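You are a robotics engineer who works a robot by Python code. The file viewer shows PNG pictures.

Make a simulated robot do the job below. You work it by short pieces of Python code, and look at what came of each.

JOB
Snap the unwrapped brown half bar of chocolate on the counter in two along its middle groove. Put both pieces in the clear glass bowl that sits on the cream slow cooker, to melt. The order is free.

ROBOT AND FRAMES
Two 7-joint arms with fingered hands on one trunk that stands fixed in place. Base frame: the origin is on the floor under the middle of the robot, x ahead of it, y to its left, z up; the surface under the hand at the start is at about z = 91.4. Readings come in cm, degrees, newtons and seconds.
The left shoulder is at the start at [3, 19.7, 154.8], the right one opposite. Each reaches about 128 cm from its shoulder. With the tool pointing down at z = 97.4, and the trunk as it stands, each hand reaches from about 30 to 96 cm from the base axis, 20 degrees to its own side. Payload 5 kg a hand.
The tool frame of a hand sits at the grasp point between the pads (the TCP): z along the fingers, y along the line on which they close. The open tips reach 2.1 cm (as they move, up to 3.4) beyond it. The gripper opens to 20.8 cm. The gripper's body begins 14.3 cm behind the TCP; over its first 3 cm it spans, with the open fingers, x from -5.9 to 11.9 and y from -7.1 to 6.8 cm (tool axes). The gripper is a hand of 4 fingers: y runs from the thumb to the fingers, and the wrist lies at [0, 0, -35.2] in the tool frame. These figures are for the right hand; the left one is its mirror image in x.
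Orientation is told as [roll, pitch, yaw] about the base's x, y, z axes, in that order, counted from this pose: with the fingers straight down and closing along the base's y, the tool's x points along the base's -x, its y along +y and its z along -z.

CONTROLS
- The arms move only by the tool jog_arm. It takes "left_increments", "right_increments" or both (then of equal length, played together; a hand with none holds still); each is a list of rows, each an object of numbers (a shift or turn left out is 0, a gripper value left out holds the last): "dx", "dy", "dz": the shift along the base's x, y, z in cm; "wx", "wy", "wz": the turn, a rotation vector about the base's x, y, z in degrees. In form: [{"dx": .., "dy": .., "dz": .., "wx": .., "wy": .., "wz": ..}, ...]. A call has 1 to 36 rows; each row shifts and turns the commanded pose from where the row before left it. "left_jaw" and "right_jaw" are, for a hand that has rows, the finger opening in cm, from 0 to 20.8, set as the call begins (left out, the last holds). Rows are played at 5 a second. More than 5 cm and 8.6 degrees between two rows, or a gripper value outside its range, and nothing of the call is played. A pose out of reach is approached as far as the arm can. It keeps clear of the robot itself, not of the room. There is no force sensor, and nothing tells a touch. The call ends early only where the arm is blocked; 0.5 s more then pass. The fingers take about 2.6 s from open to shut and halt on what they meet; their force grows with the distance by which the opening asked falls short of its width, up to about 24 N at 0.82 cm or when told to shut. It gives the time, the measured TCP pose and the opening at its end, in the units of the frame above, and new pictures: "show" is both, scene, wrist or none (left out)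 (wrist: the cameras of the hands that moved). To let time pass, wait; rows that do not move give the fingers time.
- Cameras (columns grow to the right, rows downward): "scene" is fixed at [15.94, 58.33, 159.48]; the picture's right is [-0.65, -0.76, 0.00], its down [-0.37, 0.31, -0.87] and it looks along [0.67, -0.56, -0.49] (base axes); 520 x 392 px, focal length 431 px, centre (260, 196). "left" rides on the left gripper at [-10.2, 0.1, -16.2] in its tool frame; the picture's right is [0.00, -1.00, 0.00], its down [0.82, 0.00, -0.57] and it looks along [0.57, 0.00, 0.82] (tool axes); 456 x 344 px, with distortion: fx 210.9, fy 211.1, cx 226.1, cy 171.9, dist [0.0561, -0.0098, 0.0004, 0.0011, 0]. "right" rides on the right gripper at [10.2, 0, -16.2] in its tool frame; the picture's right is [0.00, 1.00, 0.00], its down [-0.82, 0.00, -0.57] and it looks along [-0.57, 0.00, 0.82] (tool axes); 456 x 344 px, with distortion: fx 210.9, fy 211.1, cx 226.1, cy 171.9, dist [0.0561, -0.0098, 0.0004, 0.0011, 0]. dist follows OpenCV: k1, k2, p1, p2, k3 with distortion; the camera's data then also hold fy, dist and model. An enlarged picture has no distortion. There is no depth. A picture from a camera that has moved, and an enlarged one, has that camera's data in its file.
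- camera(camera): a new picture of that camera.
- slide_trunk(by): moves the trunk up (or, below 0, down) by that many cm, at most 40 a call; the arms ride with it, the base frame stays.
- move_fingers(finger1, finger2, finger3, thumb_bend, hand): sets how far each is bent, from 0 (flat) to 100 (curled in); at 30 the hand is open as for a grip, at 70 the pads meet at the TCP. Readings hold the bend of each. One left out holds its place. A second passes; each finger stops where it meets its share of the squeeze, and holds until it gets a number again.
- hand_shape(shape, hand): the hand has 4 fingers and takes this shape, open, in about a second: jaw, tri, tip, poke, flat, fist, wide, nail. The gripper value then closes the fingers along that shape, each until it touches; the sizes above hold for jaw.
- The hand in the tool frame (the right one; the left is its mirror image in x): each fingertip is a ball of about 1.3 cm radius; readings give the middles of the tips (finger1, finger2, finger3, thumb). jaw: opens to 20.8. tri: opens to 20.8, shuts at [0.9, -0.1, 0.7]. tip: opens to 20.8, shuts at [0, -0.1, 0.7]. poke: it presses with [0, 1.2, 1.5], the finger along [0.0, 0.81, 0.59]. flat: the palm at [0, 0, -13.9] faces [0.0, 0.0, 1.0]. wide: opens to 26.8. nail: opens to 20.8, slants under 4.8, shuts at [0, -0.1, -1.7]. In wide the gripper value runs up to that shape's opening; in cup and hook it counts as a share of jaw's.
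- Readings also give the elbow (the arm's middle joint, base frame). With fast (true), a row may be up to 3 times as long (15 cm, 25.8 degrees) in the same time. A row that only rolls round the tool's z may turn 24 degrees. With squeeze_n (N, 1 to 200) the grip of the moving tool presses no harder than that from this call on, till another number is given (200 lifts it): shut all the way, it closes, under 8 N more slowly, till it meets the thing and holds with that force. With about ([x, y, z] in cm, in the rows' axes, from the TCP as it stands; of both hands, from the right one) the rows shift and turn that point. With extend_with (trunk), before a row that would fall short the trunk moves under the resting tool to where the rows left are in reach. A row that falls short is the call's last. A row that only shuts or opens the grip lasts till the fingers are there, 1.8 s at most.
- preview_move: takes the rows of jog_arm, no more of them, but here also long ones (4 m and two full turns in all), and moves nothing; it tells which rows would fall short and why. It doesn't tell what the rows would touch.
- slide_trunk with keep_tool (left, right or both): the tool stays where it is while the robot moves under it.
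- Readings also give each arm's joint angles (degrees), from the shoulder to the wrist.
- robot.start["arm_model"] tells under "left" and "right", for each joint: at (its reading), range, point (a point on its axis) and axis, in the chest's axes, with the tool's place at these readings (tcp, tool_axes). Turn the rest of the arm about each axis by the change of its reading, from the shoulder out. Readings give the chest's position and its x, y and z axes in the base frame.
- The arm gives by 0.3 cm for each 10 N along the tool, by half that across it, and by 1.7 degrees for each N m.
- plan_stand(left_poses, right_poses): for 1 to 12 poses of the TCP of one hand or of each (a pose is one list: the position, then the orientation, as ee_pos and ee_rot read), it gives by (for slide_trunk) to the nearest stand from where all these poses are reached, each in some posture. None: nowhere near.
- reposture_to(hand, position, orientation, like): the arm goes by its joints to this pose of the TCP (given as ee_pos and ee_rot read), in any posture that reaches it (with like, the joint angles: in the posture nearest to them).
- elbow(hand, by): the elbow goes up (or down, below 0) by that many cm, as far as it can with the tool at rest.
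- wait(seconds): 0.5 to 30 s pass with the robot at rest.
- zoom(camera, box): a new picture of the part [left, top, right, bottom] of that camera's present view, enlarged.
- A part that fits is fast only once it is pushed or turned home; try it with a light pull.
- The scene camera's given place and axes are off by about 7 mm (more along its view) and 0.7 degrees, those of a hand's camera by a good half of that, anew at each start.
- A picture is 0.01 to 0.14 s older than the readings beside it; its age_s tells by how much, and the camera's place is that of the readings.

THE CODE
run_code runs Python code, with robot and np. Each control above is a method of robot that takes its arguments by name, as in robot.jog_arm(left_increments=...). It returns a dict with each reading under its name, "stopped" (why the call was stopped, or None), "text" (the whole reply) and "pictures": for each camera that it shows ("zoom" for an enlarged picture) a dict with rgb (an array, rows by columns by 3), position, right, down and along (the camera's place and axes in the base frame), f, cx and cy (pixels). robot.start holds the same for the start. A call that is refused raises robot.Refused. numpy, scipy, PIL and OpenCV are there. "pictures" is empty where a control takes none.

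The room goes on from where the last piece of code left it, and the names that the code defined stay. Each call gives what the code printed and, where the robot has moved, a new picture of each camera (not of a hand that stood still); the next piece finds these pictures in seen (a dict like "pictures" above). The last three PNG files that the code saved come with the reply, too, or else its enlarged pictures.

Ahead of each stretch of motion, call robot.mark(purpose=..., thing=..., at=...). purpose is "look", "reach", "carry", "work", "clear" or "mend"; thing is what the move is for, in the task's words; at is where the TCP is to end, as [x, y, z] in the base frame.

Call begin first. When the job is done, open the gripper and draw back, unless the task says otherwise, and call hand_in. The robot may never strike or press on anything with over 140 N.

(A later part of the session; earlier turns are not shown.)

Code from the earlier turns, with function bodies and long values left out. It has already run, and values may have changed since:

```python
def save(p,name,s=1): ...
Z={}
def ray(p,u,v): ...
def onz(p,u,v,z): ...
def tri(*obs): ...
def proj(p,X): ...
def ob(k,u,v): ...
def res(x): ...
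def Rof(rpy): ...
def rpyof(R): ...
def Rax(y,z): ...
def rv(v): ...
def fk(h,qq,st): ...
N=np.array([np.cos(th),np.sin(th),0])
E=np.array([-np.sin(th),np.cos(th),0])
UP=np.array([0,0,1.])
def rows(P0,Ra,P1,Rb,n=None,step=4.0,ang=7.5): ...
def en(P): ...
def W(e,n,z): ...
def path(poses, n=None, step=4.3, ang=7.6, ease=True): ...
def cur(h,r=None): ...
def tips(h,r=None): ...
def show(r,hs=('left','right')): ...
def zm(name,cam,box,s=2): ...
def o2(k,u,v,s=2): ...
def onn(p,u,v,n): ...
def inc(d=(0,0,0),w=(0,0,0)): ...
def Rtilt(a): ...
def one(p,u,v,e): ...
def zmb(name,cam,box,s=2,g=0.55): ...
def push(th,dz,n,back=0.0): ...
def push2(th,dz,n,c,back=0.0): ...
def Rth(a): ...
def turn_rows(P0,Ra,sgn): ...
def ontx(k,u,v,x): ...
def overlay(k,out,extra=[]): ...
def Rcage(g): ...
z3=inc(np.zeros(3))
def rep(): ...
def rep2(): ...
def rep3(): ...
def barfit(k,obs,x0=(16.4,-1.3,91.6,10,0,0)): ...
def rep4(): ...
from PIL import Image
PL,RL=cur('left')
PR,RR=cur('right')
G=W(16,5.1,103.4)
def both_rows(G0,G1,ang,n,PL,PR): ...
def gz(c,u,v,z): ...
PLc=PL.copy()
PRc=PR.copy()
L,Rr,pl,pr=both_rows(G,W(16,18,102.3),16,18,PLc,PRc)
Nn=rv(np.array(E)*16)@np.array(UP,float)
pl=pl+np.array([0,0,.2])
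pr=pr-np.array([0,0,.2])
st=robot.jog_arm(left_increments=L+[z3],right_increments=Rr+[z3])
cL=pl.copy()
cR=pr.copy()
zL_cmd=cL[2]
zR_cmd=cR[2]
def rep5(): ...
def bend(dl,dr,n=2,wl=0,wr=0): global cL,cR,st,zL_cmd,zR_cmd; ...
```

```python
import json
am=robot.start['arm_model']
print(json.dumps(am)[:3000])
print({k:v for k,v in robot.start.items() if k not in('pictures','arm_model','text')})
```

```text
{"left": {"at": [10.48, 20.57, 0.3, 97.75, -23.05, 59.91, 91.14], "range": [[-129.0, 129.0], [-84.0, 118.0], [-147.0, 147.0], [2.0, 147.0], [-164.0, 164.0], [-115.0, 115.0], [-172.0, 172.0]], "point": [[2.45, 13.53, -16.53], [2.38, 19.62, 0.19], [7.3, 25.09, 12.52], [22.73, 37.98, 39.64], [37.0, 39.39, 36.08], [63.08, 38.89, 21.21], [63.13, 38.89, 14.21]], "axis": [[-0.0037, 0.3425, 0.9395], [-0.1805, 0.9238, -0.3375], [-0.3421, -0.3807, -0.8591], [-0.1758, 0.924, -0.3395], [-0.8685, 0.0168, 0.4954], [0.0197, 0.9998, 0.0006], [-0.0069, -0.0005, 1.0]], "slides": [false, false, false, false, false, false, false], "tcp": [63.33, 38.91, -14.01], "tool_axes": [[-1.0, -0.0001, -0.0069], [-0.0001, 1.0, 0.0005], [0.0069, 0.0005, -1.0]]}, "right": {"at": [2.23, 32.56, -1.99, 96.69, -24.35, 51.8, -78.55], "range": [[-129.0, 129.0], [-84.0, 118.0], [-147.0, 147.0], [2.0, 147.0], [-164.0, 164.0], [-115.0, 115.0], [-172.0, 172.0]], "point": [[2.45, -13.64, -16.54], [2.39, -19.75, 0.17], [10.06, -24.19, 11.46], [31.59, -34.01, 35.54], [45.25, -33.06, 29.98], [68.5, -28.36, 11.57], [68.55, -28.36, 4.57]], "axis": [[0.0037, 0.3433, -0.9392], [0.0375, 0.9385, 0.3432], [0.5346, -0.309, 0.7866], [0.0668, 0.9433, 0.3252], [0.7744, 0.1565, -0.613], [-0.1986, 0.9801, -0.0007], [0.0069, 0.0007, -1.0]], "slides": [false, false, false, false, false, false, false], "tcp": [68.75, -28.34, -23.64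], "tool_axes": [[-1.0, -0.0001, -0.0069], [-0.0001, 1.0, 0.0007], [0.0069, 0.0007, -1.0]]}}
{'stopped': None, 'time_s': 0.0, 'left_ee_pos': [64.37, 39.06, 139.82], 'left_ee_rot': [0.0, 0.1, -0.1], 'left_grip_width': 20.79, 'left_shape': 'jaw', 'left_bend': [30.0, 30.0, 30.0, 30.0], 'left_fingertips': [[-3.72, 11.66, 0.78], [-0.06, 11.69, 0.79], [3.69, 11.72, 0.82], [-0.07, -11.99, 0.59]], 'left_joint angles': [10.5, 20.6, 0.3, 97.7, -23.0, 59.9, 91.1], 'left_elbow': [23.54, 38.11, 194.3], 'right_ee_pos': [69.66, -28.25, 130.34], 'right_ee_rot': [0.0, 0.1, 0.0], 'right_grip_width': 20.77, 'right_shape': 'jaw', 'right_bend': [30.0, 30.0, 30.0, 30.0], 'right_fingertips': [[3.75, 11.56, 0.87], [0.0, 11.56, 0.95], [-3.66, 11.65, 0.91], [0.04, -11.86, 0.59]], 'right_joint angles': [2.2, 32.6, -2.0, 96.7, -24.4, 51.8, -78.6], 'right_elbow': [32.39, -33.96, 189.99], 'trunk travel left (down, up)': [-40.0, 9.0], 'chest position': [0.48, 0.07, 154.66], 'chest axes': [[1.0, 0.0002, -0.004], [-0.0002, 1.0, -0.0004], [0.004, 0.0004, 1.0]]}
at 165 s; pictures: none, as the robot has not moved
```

```python
from scipy.spatial.transform import Rotation as Rot
def fk(h,q):
    m=am[h]; pts=np.array(m['point'],float); ax=np.array(m['axis'],float); tcp=np.array(m['tcp'],float); T=np.array(m['tool_axes'],float)
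    d=np.radians(np.array(q)-np.array(m['at']))
    for i in range(7):
        Rm=Rot.from_rotvec(ax[i]/np.linalg.norm(ax[i])*d[i]).as_matrix(); p=pts[i].copy()
        for j in range(i+1,7):
            pts[j]=p+Rm@(pts[j]-p); ax[j]=Rm@ax[j]
        tcp=p+Rm@(tcp-p); T=(Rm@T.T).T
    J=np.zeros((6,7))
    for i in range(7):
        J[:3,i]=np.cross(ax[i],(tcp-pts[i])/100); J[3:,i]=ax[i]
    return tcp,T,J
qL0=[7.4,58.1,-10.6,68.2,-2.0,62.5,122.5]; qL2=[7.4,57.9,-10.6,68.7,-1.7,61.8,122.5]
qR0=[34.2,104.9,39.4,100.2,-59.1,-49.3,30.8]; qR2=[34.4,105.4,39.4,99.5,-60.8,-49.4,32.0]
np.set_printoptions(precision=3,suppress=True,linewidth=150)
for h,q0,q2,dx,dw,sg in (('left',qL0,qL2,-Nn*1.0,np.zeros(3),1),('right',qR0,qR2,Nn*0.9,-np.array(E)*2.0,-1)):
    tcp,T,J=fk(h,q0); print(h,tcp+np.array(st['chest position']))
    dqc=np.degrees(np.linalg.pinv(J)@np.r_[dx/100,np.radians(dw)])
    dqa=np.array(q2)-np.array(q0)
    tau=J.T@np.r_[sg*Nn,np.zeros(3)]
    print(' cmd',dqc,'\n act',dqa,'\n defl',dqa-dqc,'\n tau/N',tau)
    print(' tcp act',J@np.radians(dqa)*np.array([100]*3+[57.3]*3))
    t0,T0,J0=fk(h,am[h]['at']); print(' start tau/N z',J0[2],'\n x',J0[0],'\n y',J0[1])
```

```text
left [ 75.79   30.062 102.292]
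 cmd [ 0.111  0.5    0.019  0.398  0.017 -0.908 -0.006] 
 act [ 0.  -0.2  0.   0.5  0.3 -0.7  0. ] 
 defl [-0.111 -0.7   -0.019  0.102  0.283  0.208  0.006] 
 tau/N [-0.151 -0.788  0.014 -0.419 -0.    -0.005 -0.   ]
 tcp act [ 0.071 -0.145 -0.072 -0.176 -0.402  0.277]
 start tau/N z [-0.209 -0.598  0.166 -0.377 -0.    -0.002 -0.   ] 
 x [-0.23  -0.066  0.22  -0.493 -0.006 -0.352 -0.   ] 
 y [ 0.572 -0.231 -0.572 -0.232 -0.305  0.007  0.   ]
right [ 73.417  27.559 101.9  ]
 cmd [ 0.11   0.671  0.325 -0.795 -2.675 -0.576  1.571] 
 act [ 0.2  0.5  0.  -0.7 -1.7 -0.1  1.2] 
 defl [ 0.09  -0.171 -0.325  0.095  0.975  0.476 -0.371] 
 tau/N [ 0.301  0.273 -0.725 -0.218  0.21   0.186  0.   ]
 tcp act [ 0.081 -0.008  0.034  0.708 -0.52   0.066]
 start tau/N z [-0.228 -0.626  0.159 -0.347 -0.    -0.002 -0.   ] 
 x [-0.162 -0.194  0.141 -0.577 -0.055 -0.345  0.   ] 
 y [-0.622  0.237  0.649  0.16   0.271 -0.07  -0.   ]
at 165 s; pictures: none, as the robot has not moved
```

```python
PL,RL=cur('left'); PR,RR=cur('right')
G=W(16,18.3,102.4)
cL0=cL+Nn*1.6; cR0=cR-Nn*1.2
L0=[inc(Nn*1.6/3)]*3; R0=[inc(-Nn*1.2/3)]*3
L,Rr,pl,pr=both_rows(G,W(16,17.8,106.0),-11,9,cL0,cR0)
print(en(pl),en(pr))
robot.mark(purpose='work',thing='half bar of chocolate',at=[float(v) for v in pr])
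st=robot.jog_arm(left_increments=L0+L+[z3],right_increments=R0+Rr+[z3])
cL=pl.copy(); cR=pr.copy(); zL_cmd=cL[2]; zR_cmd=cR[2]
Nn=rv(np.array(E)*5)@np.array(UP,float)
rep5()
print(Z.keys())
for k in ('left','scene'):
    Image.fromarray(robot.start['pictures'][k]['rgb']).save('start_%s.jpg'%k)
```

```text
[ 15.93   19.85  105.272] [ 15.938  16.542 104.731]
t 168.1 stopped None
left [75.58, 30.0, 105.8] [ 16.315  20.14  105.8  ] [-0.3, 4.8, 43.1] w 4.66 bend [26.0, 67.0, 26.0, 51.0] 
  tips [[-3.73, 12.38, 0.63], [0.0, 3.43, -1.74], [3.68, 12.43, 0.56], [0.02, -3.92, -1.77]] 
  q [-0.8, 49.4, -15.7, 82.2, -6.6, 49.8, 128.3] elbow [42.24, 29.79, 168.78]
right [73.54, 27.48, 104.67] [ 16.003  16.913 104.67 ] [170.0, 74.0, 33.4] w 2.64 bend [78.0, 70.0, 74.0, 68.0] 
  tips [[3.72, -1.01, -0.94], [0.0, 1.37, 0.78], [-3.74, 0.13, 0.12], [0.02, -2.06, 0.61]] 
  q [32.5, 108.3, 37.4, 93.0, -76.1, -59.1, 43.9] elbow [41.85, -33.84, 118.06]
chest [0.0045, 0.0009, 1.0] defl R -0.06 L 0.53
Traceback (most recent call last):
  File "code108", line 8, in rep4
    show(st); print('chest',st['chest axes'][2],'defl R',round(st['right_ee_pos'][2]-zR_cmd,2),'L',round(st['left_ee_pos'][2]-zL_cmd,2)); print(np.round([en(t) for t in tips('right')],2)); print(np.round([en(t) for t in tips('left')[[1,3]]],2))
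                                                                                                                                                                         ~~~~^^^^^^^^^
  File "code7", line 23, in tips
    P,R=cur(h,r); return np.array([P+R@np.array(t) for t in (r or st)[h+'_fingertips']])
        ~~~^^^^^
  File "code7", line 21, in cur
    r=r or st; return np.array(r[h+'_ee_pos']),Rof(r[h+'_ee_rot'])
                                               ~~~^^^^^^^^^^^^^^^^
  File "code6", line 3, in Rof
    def Rof(rpy): return Rot.from_euler('xyz',rpy,degrees=True).as_matrix()@R0
                         ~~~~~~~~~~~~~~~~~~~~~~~~~~~~~~~~~~~~~~~~~~~~~~~~~~^~~
TypeError: unsupported operand type(s) for *: 'float' and 'dict'
at 168 s; pictures: scene, right, left
```

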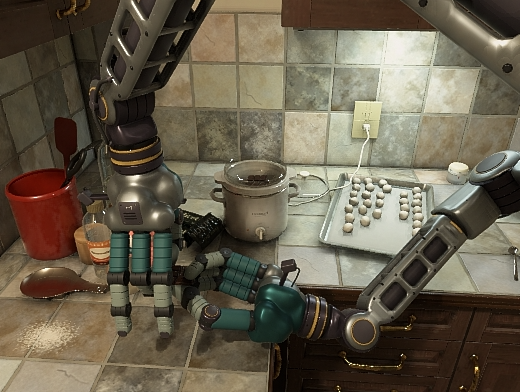

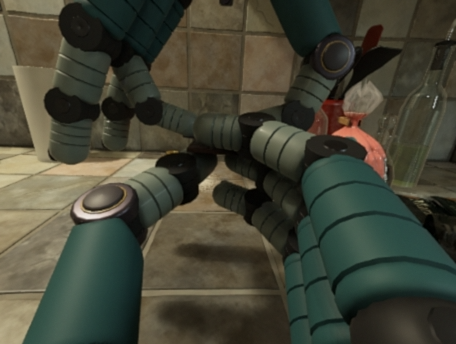

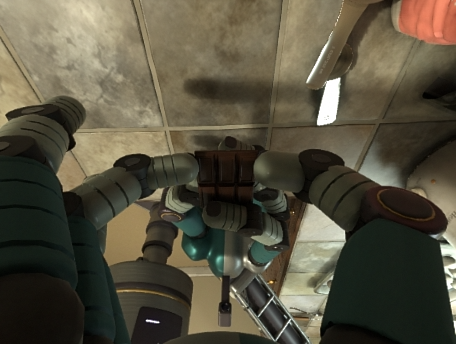

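```python
R0=np.diag([-1.,1.,-1.])
rep5()
print(Z.keys())
```

```text
t 168.1 stopped None
left [75.58, 30.0, 105.8] [ 16.315  20.14  105.8  ] [-0.3, 4.8, 43.1] w 4.66 bend [26.0, 67.0, 26.0, 51.0] 
  tips [[-3.73, 12.38, 0.63], [0.0, 3.43, -1.74], [3.68, 12.43, 0.56], [0.02, -3.92, -1.77]] 
  q [-0.8, 49.4, -15.7, 82.2, -6.6, 49.8, 128.3] elbow [42.24, 29.79, 168.78]
right [73.54, 27.48, 104.67] [ 16.003  16.913 104.67 ] [170.0, 74.0, 33.4] w 2.64 bend [78.0, 70.0, 74.0, 68.0] 
  tips [[3.72, -1.01, -0.94], [0.0, 1.37, 0.78], [-3.74, 0.13, 0.12], [0.02, -2.06, 0.61]] 
  q [32.5, 108.3, 37.4, 93.0, -76.1, -59.1, 43.9] elbow [41.85, -33.84, 118.06]
chest [0.0045, 0.0009, 1.0] defl R -0.06 L 0.53
[[ 17.25  15.05 107.94]
 [ 14.61  17.6  104.95]
 [ 15.65  18.03 101.11]
 [ 18.04  17.58 104.76]]
[[ 19.74  20.43 107.52]
 [ 12.4   20.11 107.59]]
defl L [-0.07  0.48  0.53] 0.55 R [ 0.21  0.31 -0.06] -0.03
right pitch up 15.75
dict_keys(['s_ch', 's_ck', 'l_ch', 'r_ck', 's_edge', 's_rh', 'l_edge', 's_lh', 'r_ch', 'l1', 'r1', 's1', 'l2', 'r2', 's2', 'r2b', 's2b', 'l3', 'r3', 's3', 'l4', 'r4', 's4', 'l5', 'r5', 's5', 's5b', 'r5b', 'l5b', 'l6', 'r6', 's6', 'l7', 'r7', 's7', 'l8', 'r8', 's8', 'l9', 'r9', 's9', 'l10', 'r10', 's10', 'r10b', 'l11', 'r11', 's11', 'l12', 'r12', 's12', 'l13', 'r13', 's13', 'r13b', 'l13b', 's13b', 'r14', 'l14', 's14', 'r15', 'l15', 'r15b', 'r16', 'l16', 's16', 'r17', 'l17', 'r18', 'l18', 'r19a', 'r19', 'l19', 'r20', 'l20', 'r21', 'l21', 'r22', 'l22', 'r23', 'l23', 's23', 'r24', 'l24', 'r25', 'l25', 'r26', 'l26', 's26', 'r27', 'l27', 's27', 'r27b', 'l27b', 'r28', 'l28', 's28', 'r29', 'l29', 's29', 'r30', 'l30', 's30', 'r31', 'l31', 'r32', 'l32', 's32', 'r33', 'l33', 'r34', 'l34', 'l35a', 'r35', 'l35', 'r36', 'l36', 'a', 'b', 'c'])
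at 168 s; pictures: a.png, b.png, c.png
```

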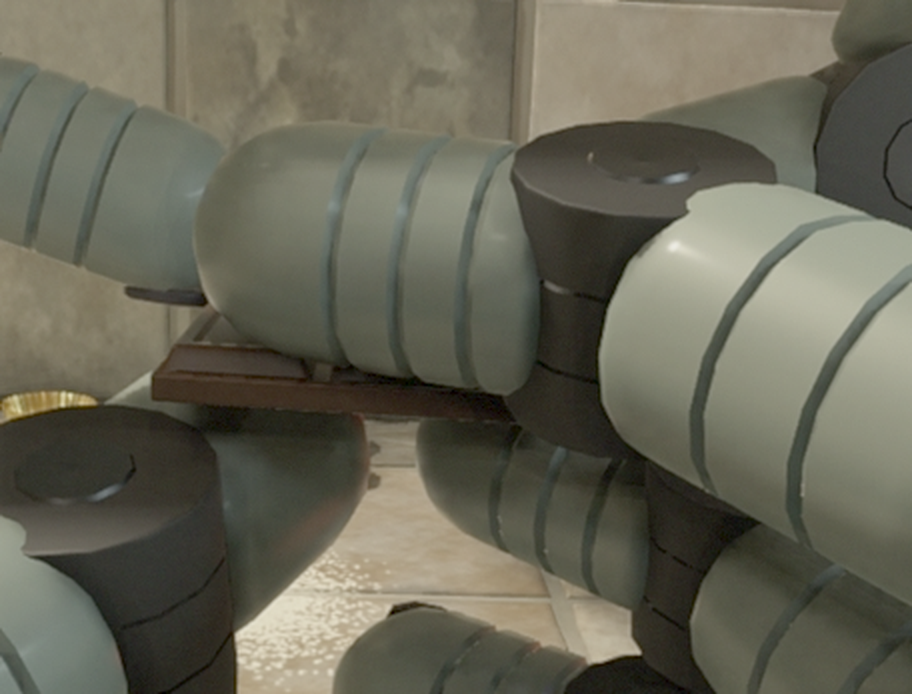

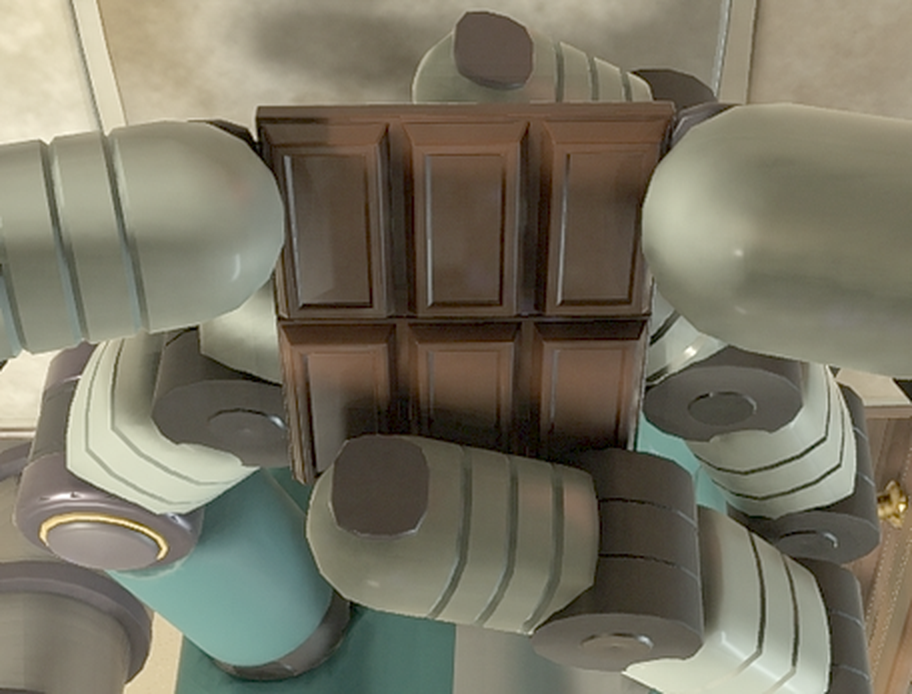

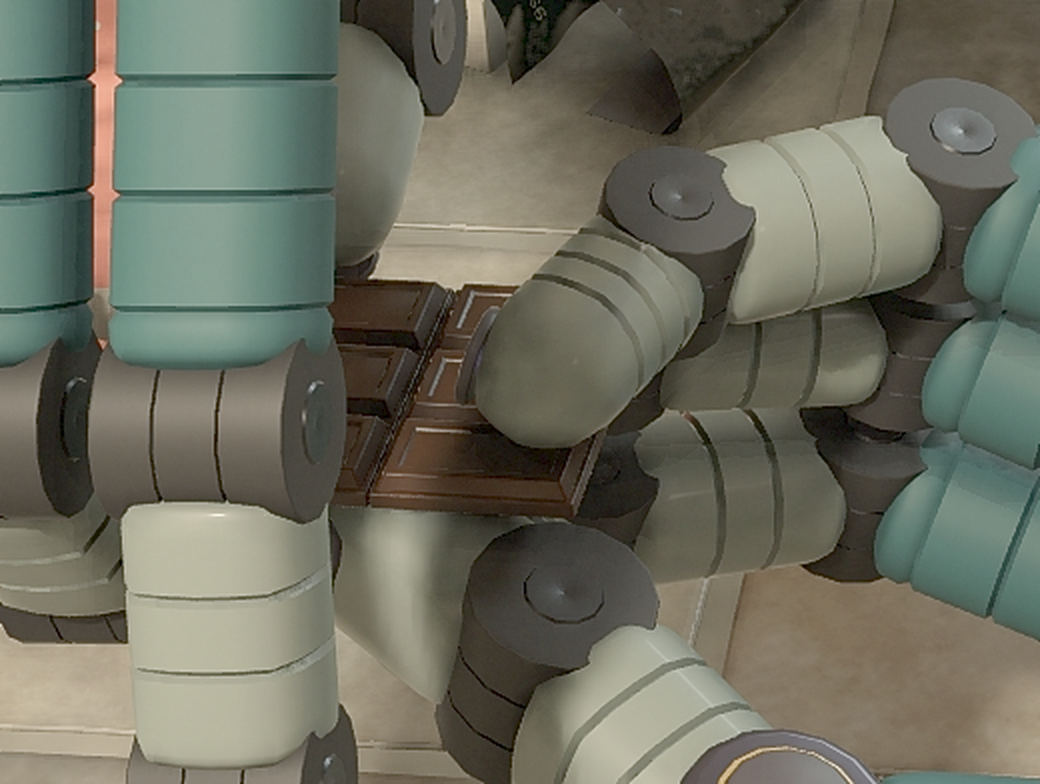

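```python
from scipy.optimize import least_squares
Nv=np.array(N,float); Ev=np.array(E,float); Uv=np.array(UP,float)
def pj(c,P):
    d=P-np.array(c['position']); zc=d@np.array(c['along'])
    return np.array([c['cx']+c['f']*(d@np.array(c['right']))/zc, c['cy']+c['f']*(d@np.array(c['down']))/zc]), zc
def bar_frame(x):
    B=np.c_[Nv,Ev,Uv]; return np.array(W(x[0],x[1],x[2])), B@Rot.from_rotvec(np.radians(x[3:6])).as_matrix()
def fitbar(obs,x0):
    def res(x):
        O,Rb=bar_frame(x); out=[]
        for k,p,uv in obs:
            q,zc=pj(Z[k],O+Rb@np.array(p)); out+=list((q-np.array(uv))*zc/Z[k]['f'])
        return out
    r=least_squares(res,x0); return r.x,np.round(r.fun,2)
oL=[('b',(3.4,2.7,0),(257,106)),('b',(3.4,-2.7,0),(671,102)),('b',(0,2.7,.33),(278,319)),('b',(0,-2.7,.33),(651,315)),('b',(-3.4,2.7,.33),(293,483))]
oS=[('c',(-3.4,2.7,.33),(574,501)),('c',(-3.4,2.7,0),(571,516)),('c',(0,2.7,.33),(370,491)),('c',(0,2.7,0),(369,506)),('c',(0,-2.7,.33),(453,291))]
oR=[('a',(-3.4,2.7,.33),(152,373)),('a',(-3.4,2.7,0),(153,399))]
for nm,o in (('L',oL),('L+R',oL+oR),('all',oL+oR+oS)):
    x,f=fitbar(o,[16,18,106,0,5,0]); print(nm,x.round(2),f)
    O,Rb=bar_frame(x)
    print(np.round([(t-O)@Rb for t in tips('right')],2))
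im=[Image.fromarray(robot.start['pictures'][k]['rgb']) for k in ('left','scene')]
from PIL import ImageDraw
outs=[]
for k in ('left','scene'):
    c=robot.start['pictures'][k]; I=Image.fromarray(c['rgb']).resize((c['rgb'].shape[1]*2,c['rgb'].shape[0]*2),Image.LANCZOS); d=ImageDraw.Draw(I)
    for e in range(10,71,10):
        for n in (0,10,20,30):
            q,zc=pj(c,np.array(W(e,n,91.4))); d.text(tuple(q*2),'.%d,%d'%(e,n),fill=(255,255,0))
    I.save('s_%s.png'%k)
```

```text
L [ 12.76  22.4  114.71  -6.43  18.1    4.58] [ 0.06  0.06 -0.01 -0.14 -0.01  0.02 -0.02  0.09 -0.03 -0.03]
[[ -4.57   5.82  -8.08]
 [ -1.37   3.25 -10.46]
 [  0.3    4.61 -13.82]
 [ -1.12   6.67 -10.22]]
L+R [ 11.53  14.54 108.3  -17.99   5.98  -1.52] [ 1.63  1.95 -3.99  2.97  0.81 -1.5  -4.58 -0.06  0.17 -4.67  3.05 -3.9   3.13 -4.05]
[[ 0.3   5.56  1.47]
 [ 3.24  4.   -1.9 ]
 [ 4.    6.18 -5.16]
 [ 3.1   7.32 -1.03]]
all [ 13.79  11.72 103.78 -27.47  19.37  -9.43] [  0.07   0.78  -9.33   2.68  -1.59  -4.23 -10.08  -1.76  -2.95  -8.15   0.15   1.08   0.26   0.97  -2.37  -6.61  -2.14  -7.     1.39  -6.36   1.58
  -6.76  -0.36  -4.85]
[[1.14 1.3  6.11]
 [4.97 0.61 3.41]
 [6.19 3.38 0.81]
 [4.2  3.7  4.69]]
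at 168 s; pictures: s_left.png, s_scene.png
```

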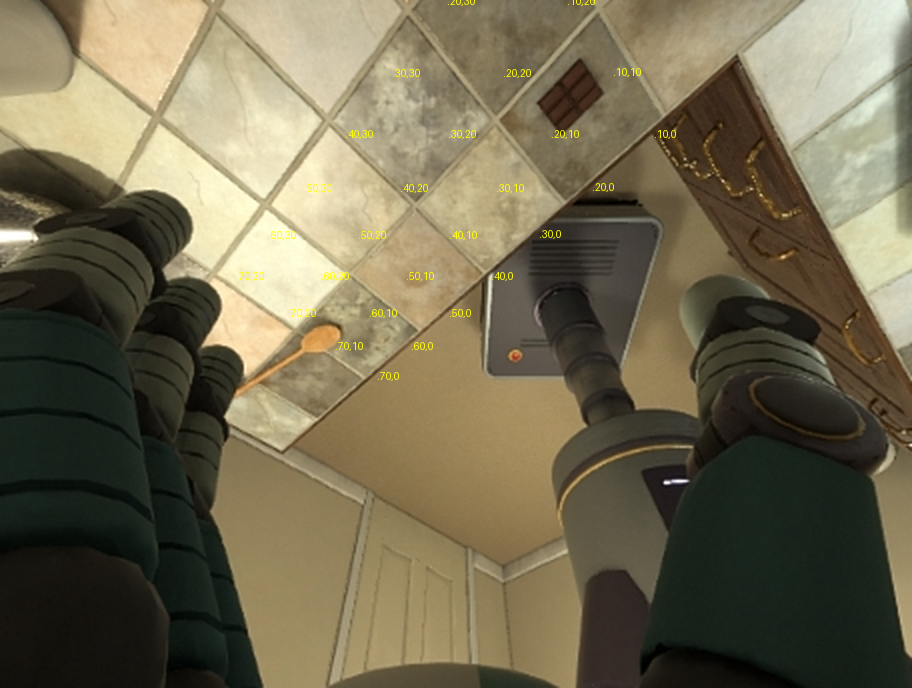

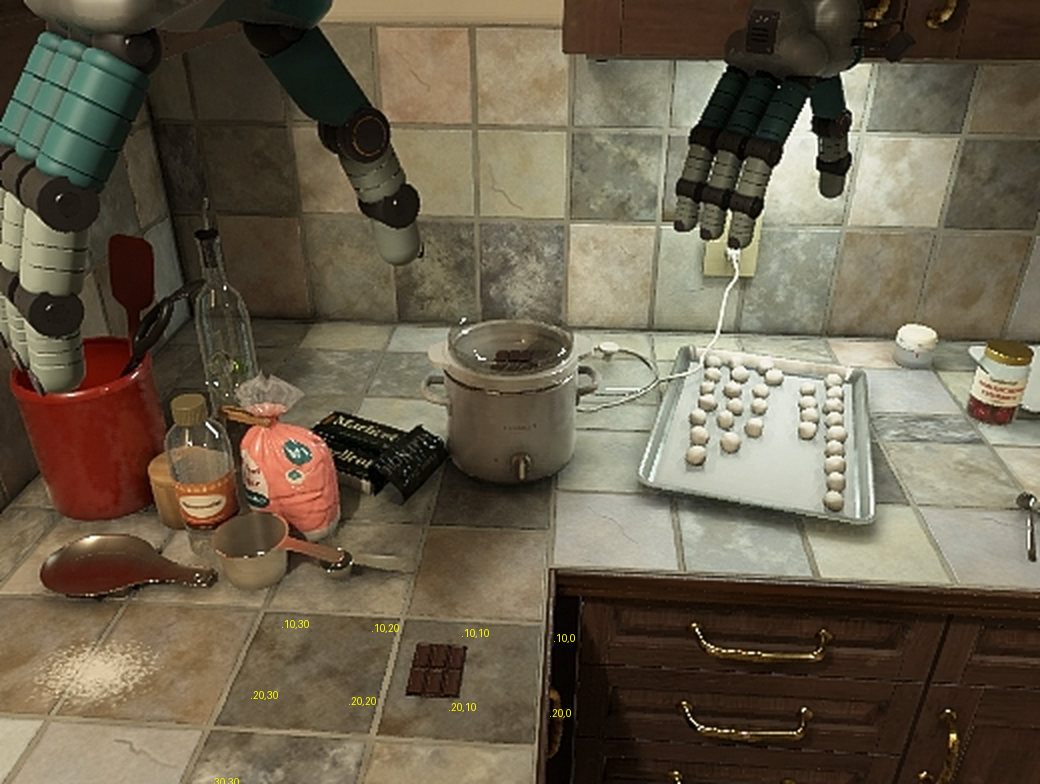

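```python
for k in 'abc':
    c=Z[k]; print(k,c['rgb'].shape,{q:(np.round(v,2) if not isinstance(v,(str,dict)) and v is not None else v) for q,v in c.items() if q!='rgb'})
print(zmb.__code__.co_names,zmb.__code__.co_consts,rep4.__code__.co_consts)
print(cur('left'))
```

```text
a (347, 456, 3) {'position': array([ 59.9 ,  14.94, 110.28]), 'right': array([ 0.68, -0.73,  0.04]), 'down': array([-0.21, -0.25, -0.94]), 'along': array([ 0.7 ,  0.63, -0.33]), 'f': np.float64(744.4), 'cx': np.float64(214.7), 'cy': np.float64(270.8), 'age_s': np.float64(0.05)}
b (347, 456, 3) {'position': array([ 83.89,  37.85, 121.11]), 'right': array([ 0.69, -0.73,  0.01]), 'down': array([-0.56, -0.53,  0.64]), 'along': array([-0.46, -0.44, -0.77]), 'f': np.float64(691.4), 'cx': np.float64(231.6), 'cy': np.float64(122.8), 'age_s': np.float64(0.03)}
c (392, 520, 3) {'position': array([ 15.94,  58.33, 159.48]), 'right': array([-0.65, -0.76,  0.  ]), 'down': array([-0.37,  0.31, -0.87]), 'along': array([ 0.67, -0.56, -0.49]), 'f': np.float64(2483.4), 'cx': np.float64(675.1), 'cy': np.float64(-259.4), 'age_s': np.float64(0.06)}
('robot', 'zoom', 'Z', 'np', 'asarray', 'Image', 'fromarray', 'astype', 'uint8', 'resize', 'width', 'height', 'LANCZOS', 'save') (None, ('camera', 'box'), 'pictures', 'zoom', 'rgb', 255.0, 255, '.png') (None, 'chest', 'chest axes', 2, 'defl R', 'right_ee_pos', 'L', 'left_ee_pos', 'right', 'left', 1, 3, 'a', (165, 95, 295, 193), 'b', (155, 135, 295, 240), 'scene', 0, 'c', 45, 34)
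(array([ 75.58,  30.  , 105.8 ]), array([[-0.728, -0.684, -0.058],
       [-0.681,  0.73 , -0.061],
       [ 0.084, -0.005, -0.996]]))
at 168 s; pictures: none, as the robot has not moved
```

```python
def fitbar(obs,x0):
    def res(x):
        O,Rb=bar_frame(x); out=[]
        for k,p,uv in obs:
            q,zc=pj(Z[k],O+Rb@np.array(p)); out+=list((q-np.array(uv)/2)*zc/Z[k]['f'])
        return out
    r=least_squares(res,x0); return r.x,np.round(r.fun,2)
for nm,o in (('L',oL),('L+R',oL+oR),('all',oL+oR+oS)):
    x,f=fitbar(o,[16,18,106,0,5,0]); print(nm,x.round(2),f)
    O,Rb=bar_frame(x)
    print(np.round([(t-O)@Rb for t in tips('right')],2))
    print(np.round([(t-O)@Rb for t in tips('left')[[1,3]]],2))
```

```text
L [ 16.28  18.04 106.11   1.05   2.    -2.33] [ 0.01 -0.   -0.01 -0.   -0.02  0.01  0.01  0.    0.01 -0.01]
[[-3.09  0.88  1.7 ]
 [-0.33 -1.71 -1.15]
 [ 0.19 -0.72 -4.99]
 [-0.48  1.72 -1.41]]
[[ 2.19  3.58  1.42]
 [ 2.16 -3.77  1.62]]
L+R [ 16.3   17.95 106.01   1.29   2.17  -2.59] [ 0.04  0.   -0.03  0.01 -0.02  0.01 -0.03 -0.   -0.01 -0.02  0.03 -0.02  0.01  0.01]
[[-3.02  0.86  1.8 ]
 [-0.23 -1.72 -1.04]
 [ 0.29 -0.75 -4.87]
 [-0.4   1.7  -1.31]]
[[ 2.26  3.59  1.52]
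 [ 2.26 -3.76  1.75]]
all [ 16.26  18.57 106.57   1.33  -3.75  -1.84] [-0.15  0.03  0.12 -0.03 -0.1  -0.02  0.1  -0.09 -0.01 -0.22  0.17 -0.35  0.16 -0.33  0.11  0.28  0.16  0.3   0.01  0.02  0.04  0.04  0.13 -0.08]
[[-3.46  0.91  1.58]
 [-1.02 -1.72 -1.51]
 [-0.88 -0.76 -5.39]
 [-1.16  1.7  -1.78]]
[[ 1.8   3.56  0.75]
 [ 1.72 -3.79  1.  ]]
at 168 s; pictures: none, as the robot has not moved
```

```python
robot.mark(purpose='reach',thing='half bar of chocolate',at=[float(v) for v in np.array(st['right_ee_pos'])-Nv*0.45])
st=robot.move_fingers(hand='right',finger1=76,finger2=67.7,thumb_bend=66.3)
st=robot.jog_arm(right_increments=[inc(-Nv*0.25),inc(-Nv*0.25),z3])
cR=cR-Nv*0.5
rep5()
print(np.round([(t-O)@Rb for t in tips('right')],2))
x,f=fitbar(oL+oR,[16,18,106,0,5,0]) if False else (np.array([16.3,17.95,106.01,1.29,2.17,-2.59]),0)
O,Rb=bar_frame(x); print(np.round([(t-O)@Rb for t in tips('right')],2))
```

```text
t 170.5 stopped None
left [75.5, 29.58, 105.61] [ 16.077  19.784 105.61 ] [-0.6, 4.9, 43.1] w 4.61 bend [26.0, 68.0, 26.0, 51.0] 
  tips [[-3.73, 12.38, 0.63], [-0.01, 3.34, -1.69], [3.68, 12.43, 0.56], [0.02, -3.92, -1.77]] 
  q [-0.8, 49.4, -15.6, 82.6, -6.4, 49.5, 128.3] elbow [42.19, 29.81, 168.63]
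right [73.2, 27.15, 104.54] [ 16.015  16.439 104.54 ] [169.8, 74.2, 33.4] w 3.25 bend [76.0, 69.0, 74.0, 65.0] 
  tips [[3.72, -0.61, -0.33], [0.0, 1.63, 0.68], [-3.74, 0.13, 0.12], [0.01, -3.43, 0.8]] 
  q [32.8, 108.0, 37.0, 93.4, -76.3, -59.1, 44.1] elbow [41.81, -34.01, 118.28]
chest [0.0046, 0.0009, 1.0] defl R -0.19 L 0.34
[[ 16.84  15.16 108.  ]
 [ 14.37  17.03 104.8 ]
 [ 15.67  17.55 100.98]
 [ 19.42  17.34 104.6 ]]
[[ 19.43  20.08 107.26]
 [ 12.17  19.76 107.42]]
defl L [-0.15  0.06  0.34] 0.33 R [ 0.22  0.34 -0.19] -0.16
right pitch up 15.54
[[-3.33  0.51  1.65]
 [-1.59 -1.98 -1.62]
 [-1.37 -0.76 -5.49]
 [-1.46  3.07 -1.95]]
[[-2.89  0.46  1.87]
 [-0.79 -2.   -1.2 ]
 [-0.18 -0.76 -5.03]
 [-0.69  3.06 -1.51]]
at 171 s; pictures: scene, right, left, a.png, b.png, c.png
```

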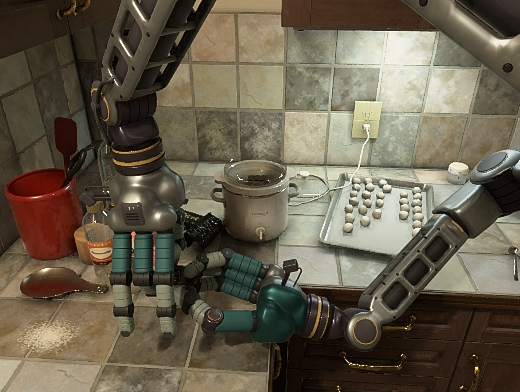

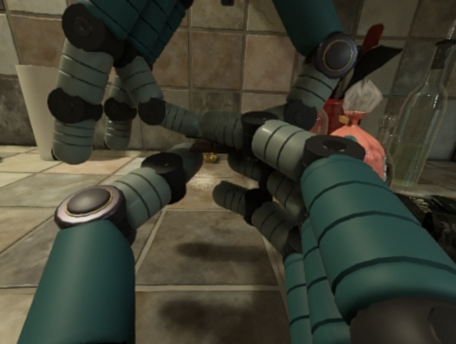

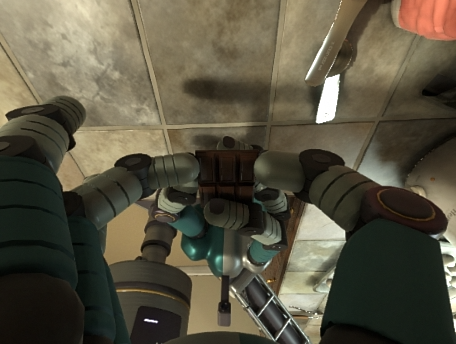

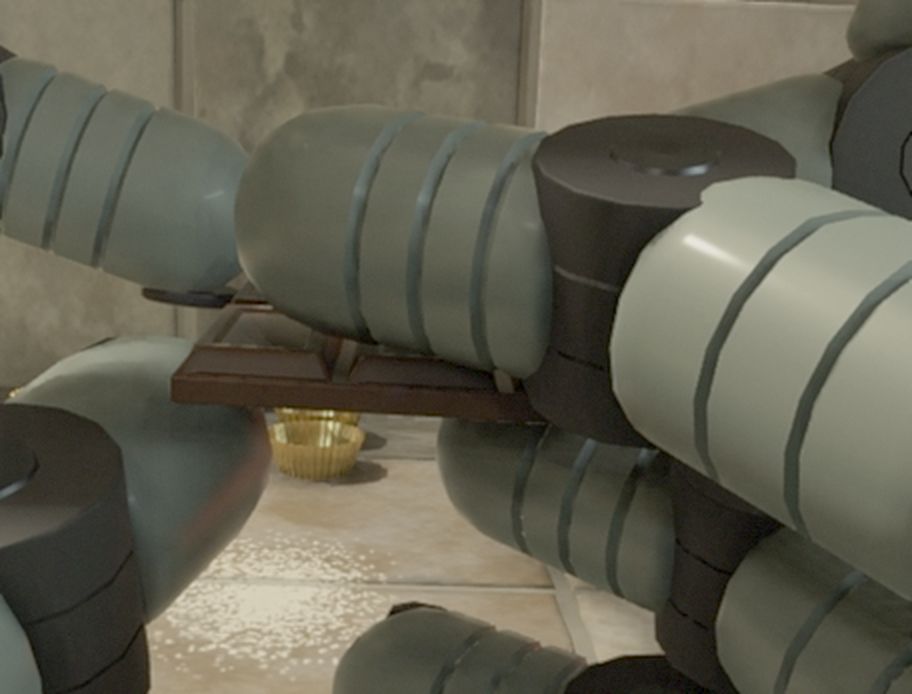

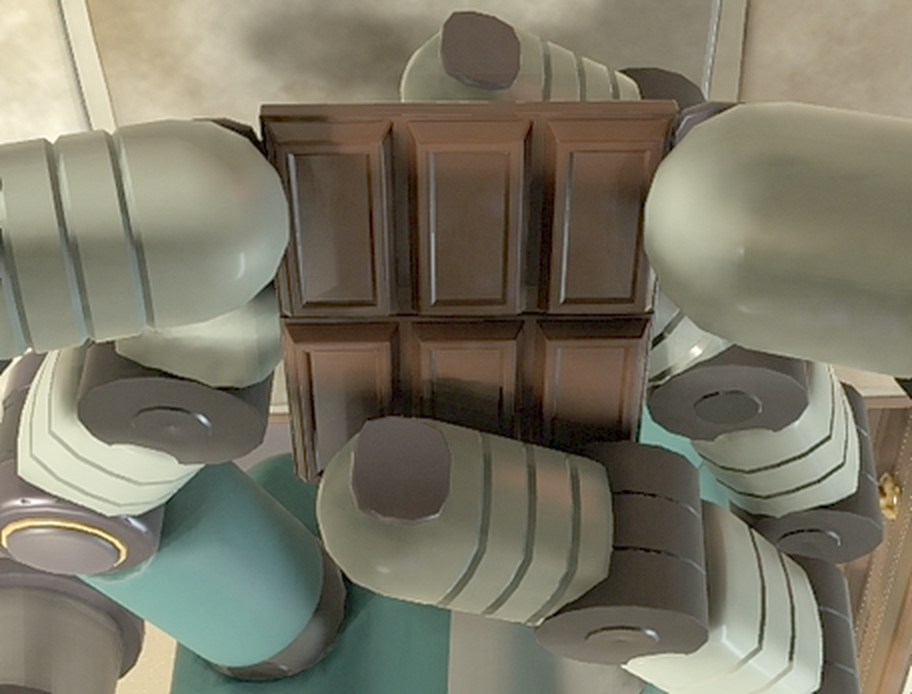

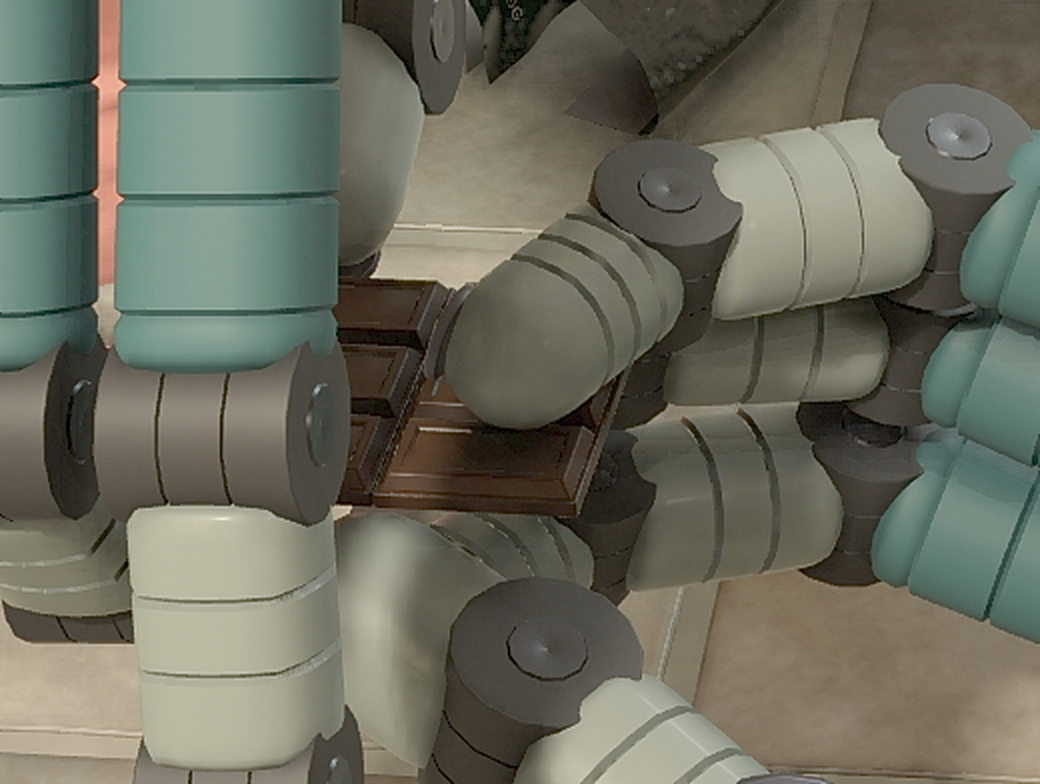

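```python
def toolpose(h,c):
    sg=1 if h=='right' else -1
    cr=np.array([0,sg,0.]); cd=np.array([-0.82*sg,0,-0.57]); ca=np.array([-0.57*sg,0,0.82]); cd/=np.linalg.norm(cd); ca/=np.linalg.norm(ca)
    Rw=np.c_[c['right'],c['down'],c['along']]; Rt=np.c_[cr,cd,ca]
    R=Rw@Rt.T; P=np.array(c['position'])-R@np.array([10.2*sg,0 if h=='right' else 0.1,-16.2]); return P,R
def tipsw(h,c):
    P,R=toolpose(h,c); return np.array([P+R@np.array(t) for t in st[h+'_fingertips']])
oL=[('b',(3.4,2.7,0),(261,104)),('b',(3.4,-2.7,0),(675,100)),('b',(0,2.7,.33),(281,318)),('b',(0,-2.7,.33),(654,313)),('b',(-3.4,2.7,.33),(297,480))]
oR=[('a',(-3.4,2.7,.33),(172,375)),('a',(-3.4,2.7,0),(173,402))]
x,f=fitbar(oL+oR,[16,18,106,0,5,0]); print(x.round(2),f); O,Rb=bar_frame(x)
print(en(toolpose('right',Z['a'])[0]),en(toolpose('left',Z['b'])[0]))
print(np.round([(t-O)@Rb for t in tipsw('right',Z['a'])],2))
print(np.round([(t-O)@Rb for t in tipsw('left',Z['b'])[[1,3]]],2))
c=robot.camera(camera='right'); print([k for k in c]); print(c['text'])
```

```text
[ 15.96  17.49 105.58   2.47   2.43  -3.81] [ 0.09  0.02 -0.08  0.06 -0.02 -0.02 -0.12 -0.01 -0.1  -0.03  0.13 -0.02  0.1  -0.  ]
[ 15.979  16.304 104.484] [ 15.779  19.743 105.653]
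[[-2.62  0.76  2.23]
 [-0.45 -1.7  -0.79]
 [ 0.13 -0.51 -4.64]
 [-0.47  3.35 -1.18]]
[[ 2.24  3.4   1.69]
 [ 2.42 -3.85  2.15]]
['stopped', 'text', 'taken', 'pictures']
taken
at 171 s; pictures: none, as the robot has not moved
```

```python
st=robot.move_fingers(hand='right',finger2=65.8)
st=robot.move_fingers(hand='right',thumb_bend=68)
st=robot.jog_arm(right_increments=[inc(-Nv*0.2),inc(-Nv*0.2),z3],left_increments=[inc(Nv*0.15),inc(Nv*0.15),z3])
cR=cR-Nv*0.4; cL=cL+Nv*0.3
rep5()
```

```text
t 173.9 stopped None
left [75.82, 29.49, 105.76] [ 15.786  19.945 105.76 ] [-0.6, 5.0, 43.3] w 4.49 bend [26.0, 68.0, 26.0, 51.0] 
  tips [[-3.73, 12.38, 0.63], [-0.04, 3.3, -1.61], [3.68, 12.43, 0.56], [0.06, -3.93, -1.7]] 
  q [-0.7, 49.6, -15.5, 82.0, -6.2, 49.9, 128.3] elbow [42.11, 29.62, 168.19]
right [72.92, 26.88, 104.48] [ 16.025  16.05  104.48 ] [169.9, 74.3, 33.8] w 2.51 bend [76.0, 66.0, 74.0, 69.0] 
  tips [[3.61, -0.2, -0.52], [-0.05, 2.35, 0.67], [-3.74, 0.13, 0.12], [0.01, -1.6, 0.45]] 
  q [33.0, 107.7, 36.8, 93.8, -76.4, -59.1, 44.2] elbow [41.65, -34.43, 118.37]
chest [0.0045, 0.0009, 1.0] defl R -0.25 L 0.49
[[ 16.43  14.6  107.81]
 [ 13.66  16.63 104.72]
 [ 15.69  17.15 100.92]
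 [ 17.61  16.54 104.53]]
[[ 19.09  20.25 107.33]
 [ 11.87  19.89 107.5 ]]
defl L [-0.04 -0.25  0.49] 0.47 R [ 0.22  0.35 -0.25] -0.21
right pitch up 15.45
at 174 s; pictures: scene, right, a.png, b.png, c.png
```

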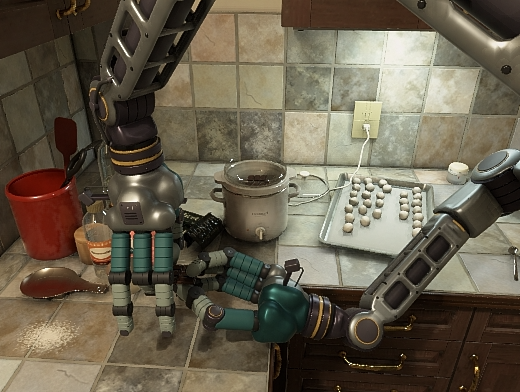

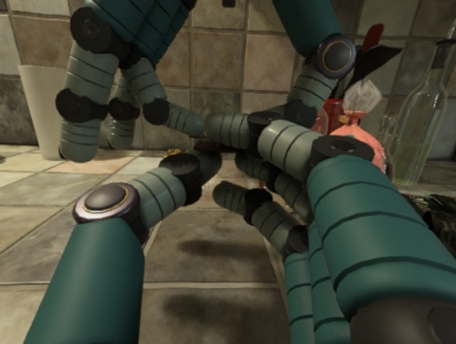

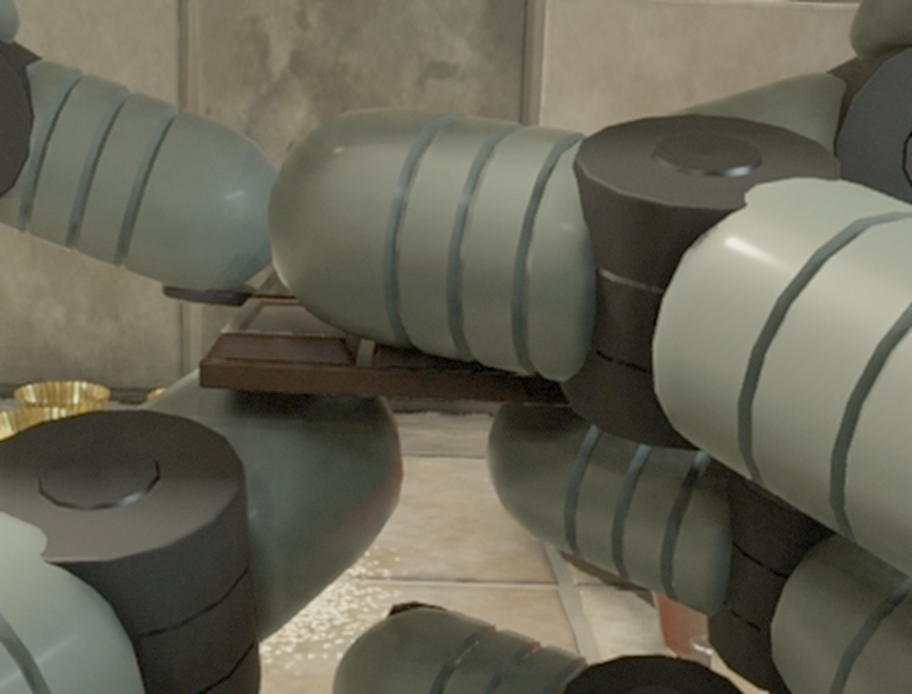

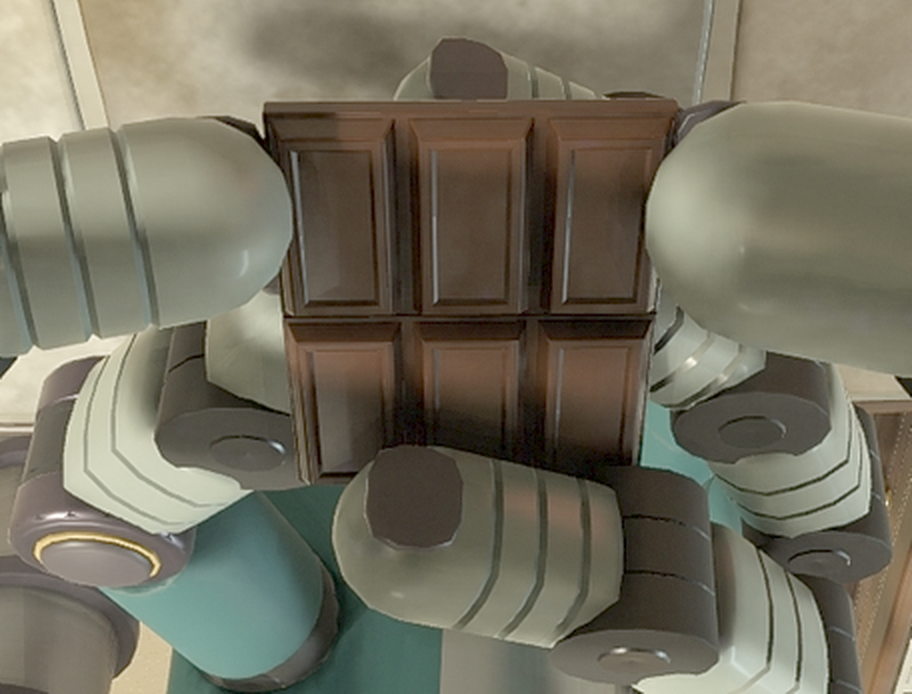

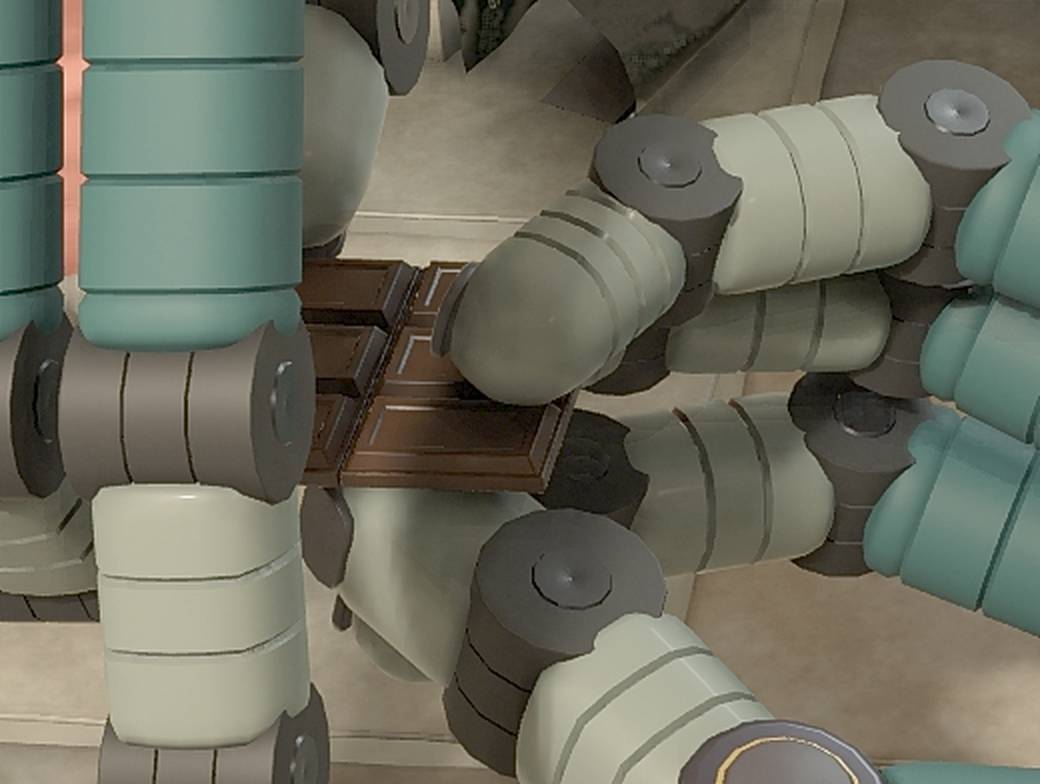

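```python
oL=[('b',(3.4,2.7,0),(264,102)),('b',(3.4,-2.7,0),(678,99)),('b',(0,2.7,.33),(285,318)),('b',(0,-2.7,.33),(656,313)),('b',(-3.4,2.7,.33),(301,482))]
oR=[('a',(-3.4,2.7,.33),(201,362)),('a',(-3.4,2.7,0),(201,387))]
for o in (oL,oL+oR):
    x,f=fitbar(o,[16,18,106,0,5,0]); print(x.round(2),f); O,Rb=bar_frame(x)
    print(np.round([(t-O)@Rb for t in tipsw('right',Z['a'])],2))
    print(np.round([(t-O)@Rb for t in tipsw('left',Z['b'])[[1,3]]],2))
print(en(toolpose('right',Z['a'])[0]),en(toolpose('left',Z['b'])[0]))
def Rslot(g,yaw=0):
    # left tool z along -E, y along N, rolled g deg so that the +N side goes down
    R=np.c_[-Uv,Nv,-Ev]; return rv(Uv*yaw)@rv(Ev*g)@R
print(np.linalg.det(Rslot(5)),rpyof(Rslot(5)))
PL,RL=cur('left')
tg=np.array(W(15.0,20,108))
print(robot.plan_stand(left_poses=[list(map(float,tg))+list(map(float,rpyof(Rslot(g)))) for g in (5,35)])['text'])
print(Rot.from_matrix(Rslot(5)@RL.T).as_rotvec(degrees=True))
```

```text
[ 15.7   18.07 105.99   0.46   2.64  -1.94] [ 0.02  0.01 -0.02 -0.   -0.02 -0.    0.03  0.   -0.01 -0.  ]
[[-3.51  0.62  1.67]
 [-1.25 -2.08 -1.31]
 [-0.63 -0.06 -5.1 ]
 [-1.47  1.86 -1.52]]
[[ 2.1   3.33  1.4 ]
 [ 2.   -3.89  1.62]]
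[ 15.77  17.76 105.63   1.99   3.2   -3.42] [ 0.1   0.03 -0.09  0.06 -0.02 -0.03 -0.11 -0.01 -0.1  -0.04  0.12 -0.04  0.11  0.  ]
[[-3.25  0.54  1.99]
 [-0.89 -2.19 -0.89]
 [-0.29 -0.25 -4.72]
 [-1.21  1.74 -1.21]]
[[ 2.3   3.38  1.71]
 [ 2.37 -3.83  2.13]]
[ 16.033  16.11  104.49 ] [ 15.638  20.059 105.75 ]
1.0000000000000004 [-90.  -85.   45.5]
by: 0.0
[  -4.595 -101.502  -61.003]
at 174 s; pictures: scene
```

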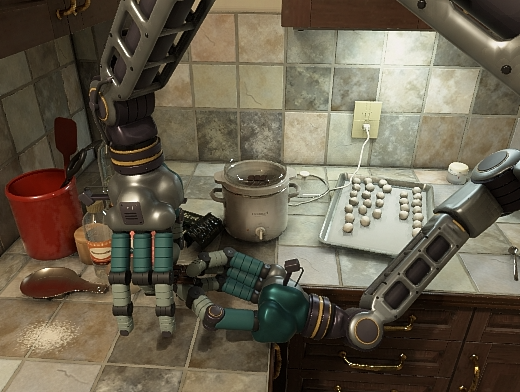

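```python
def rel_scene(k,pts,balls,ori,x0):
    c=Z[k]
    def res(t):
        O,Rb=bar_frame(np.r_[t,ori]); out=[]
        for p,uv in pts:
            q,zc=pj(c,O+Rb@np.array(p)); out+=list((q-np.array(uv)/2)*zc/c['f'])
        return out+list(0.05*(t-np.array(x0)))
    r=least_squares(res,x0); O,Rb=bar_frame(np.r_[r.x,ori]); print('bar',r.x.round(2),np.round(r.fun,2))
    for nm,(u,v),vv in balls:
        d=np.array(c['along'])+np.array(c['right'])*(u/2-c['cx'])/c['f']+np.array(c['down'])*(v/2-c['cy'])/c['f']
        p=(np.array(c['position'])-O)@Rb; d=d@Rb; t=(vv-p[1])/d[1]; print(nm,(p+t*d).round(2))
rel_scene('c',[((-3.4,2.7,.33),(545,476)),((-3.4,2.7,0),(543,493)),((0,2.7,.33),(342,471)),((0,2.7,0),(340,487)),((0,-2.7,.33),(422,263))],
  [('f1',(526,331),0.55),('thumb',(415,560),1.8)],[1,2.5,-2],[15.7,18,106])
zmb('a','scene',(180,262,222,294))
# where the right camera says its own tips are, drawn over its zoom
I=Image.open('b.png') 
c=robot.zoom(camera='right',box=[165,95,295,193])['pictures']['zoom']
I=Image.fromarray(c['rgb']).resize((912,694),Image.LANCZOS); d=ImageDraw.Draw(I)
for t in tipsw('right',c):
    q,zc=pj(c,t); r_=1.3*c['f']/zc*2; q=q*2; d.ellipse([q[0]-r_,q[1]-r_,q[0]+r_,q[1]+r_],outline=(255,255,0))
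I.save('b.png')
c=robot.zoom(camera='left',box=[155,135,295,240])['pictures']['zoom']
I=Image.fromarray(c['rgb']).resize((912,694),Image.LANCZOS); d=ImageDraw.Draw(I)
for t in list(tipsw('right',Z['a'] if False else robot.camera(camera='right')['pictures']['right']))+list(tipsw('left',c)[[1,3]]):
    q,zc=pj(c,t); r_=1.3*c['f']/zc*2; q=q*2; d.ellipse([q[0]-r_,q[1]-r_,q[0]+r_,q[1]+r_],outline=(255,255,0))
I.save('c.png')
```

```text
bar [ 15.44  18.57 106.12] [-0.03  0.02  0.04  0.01 -0.08 -0.03 -0.   -0.03  0.07  0.02 -0.01  0.03  0.01]
f1 [-2.72  0.55  1.55]
thumb [-0.71  1.8  -2.27]
at 174 s; pictures: a.png, b.png, c.png
```

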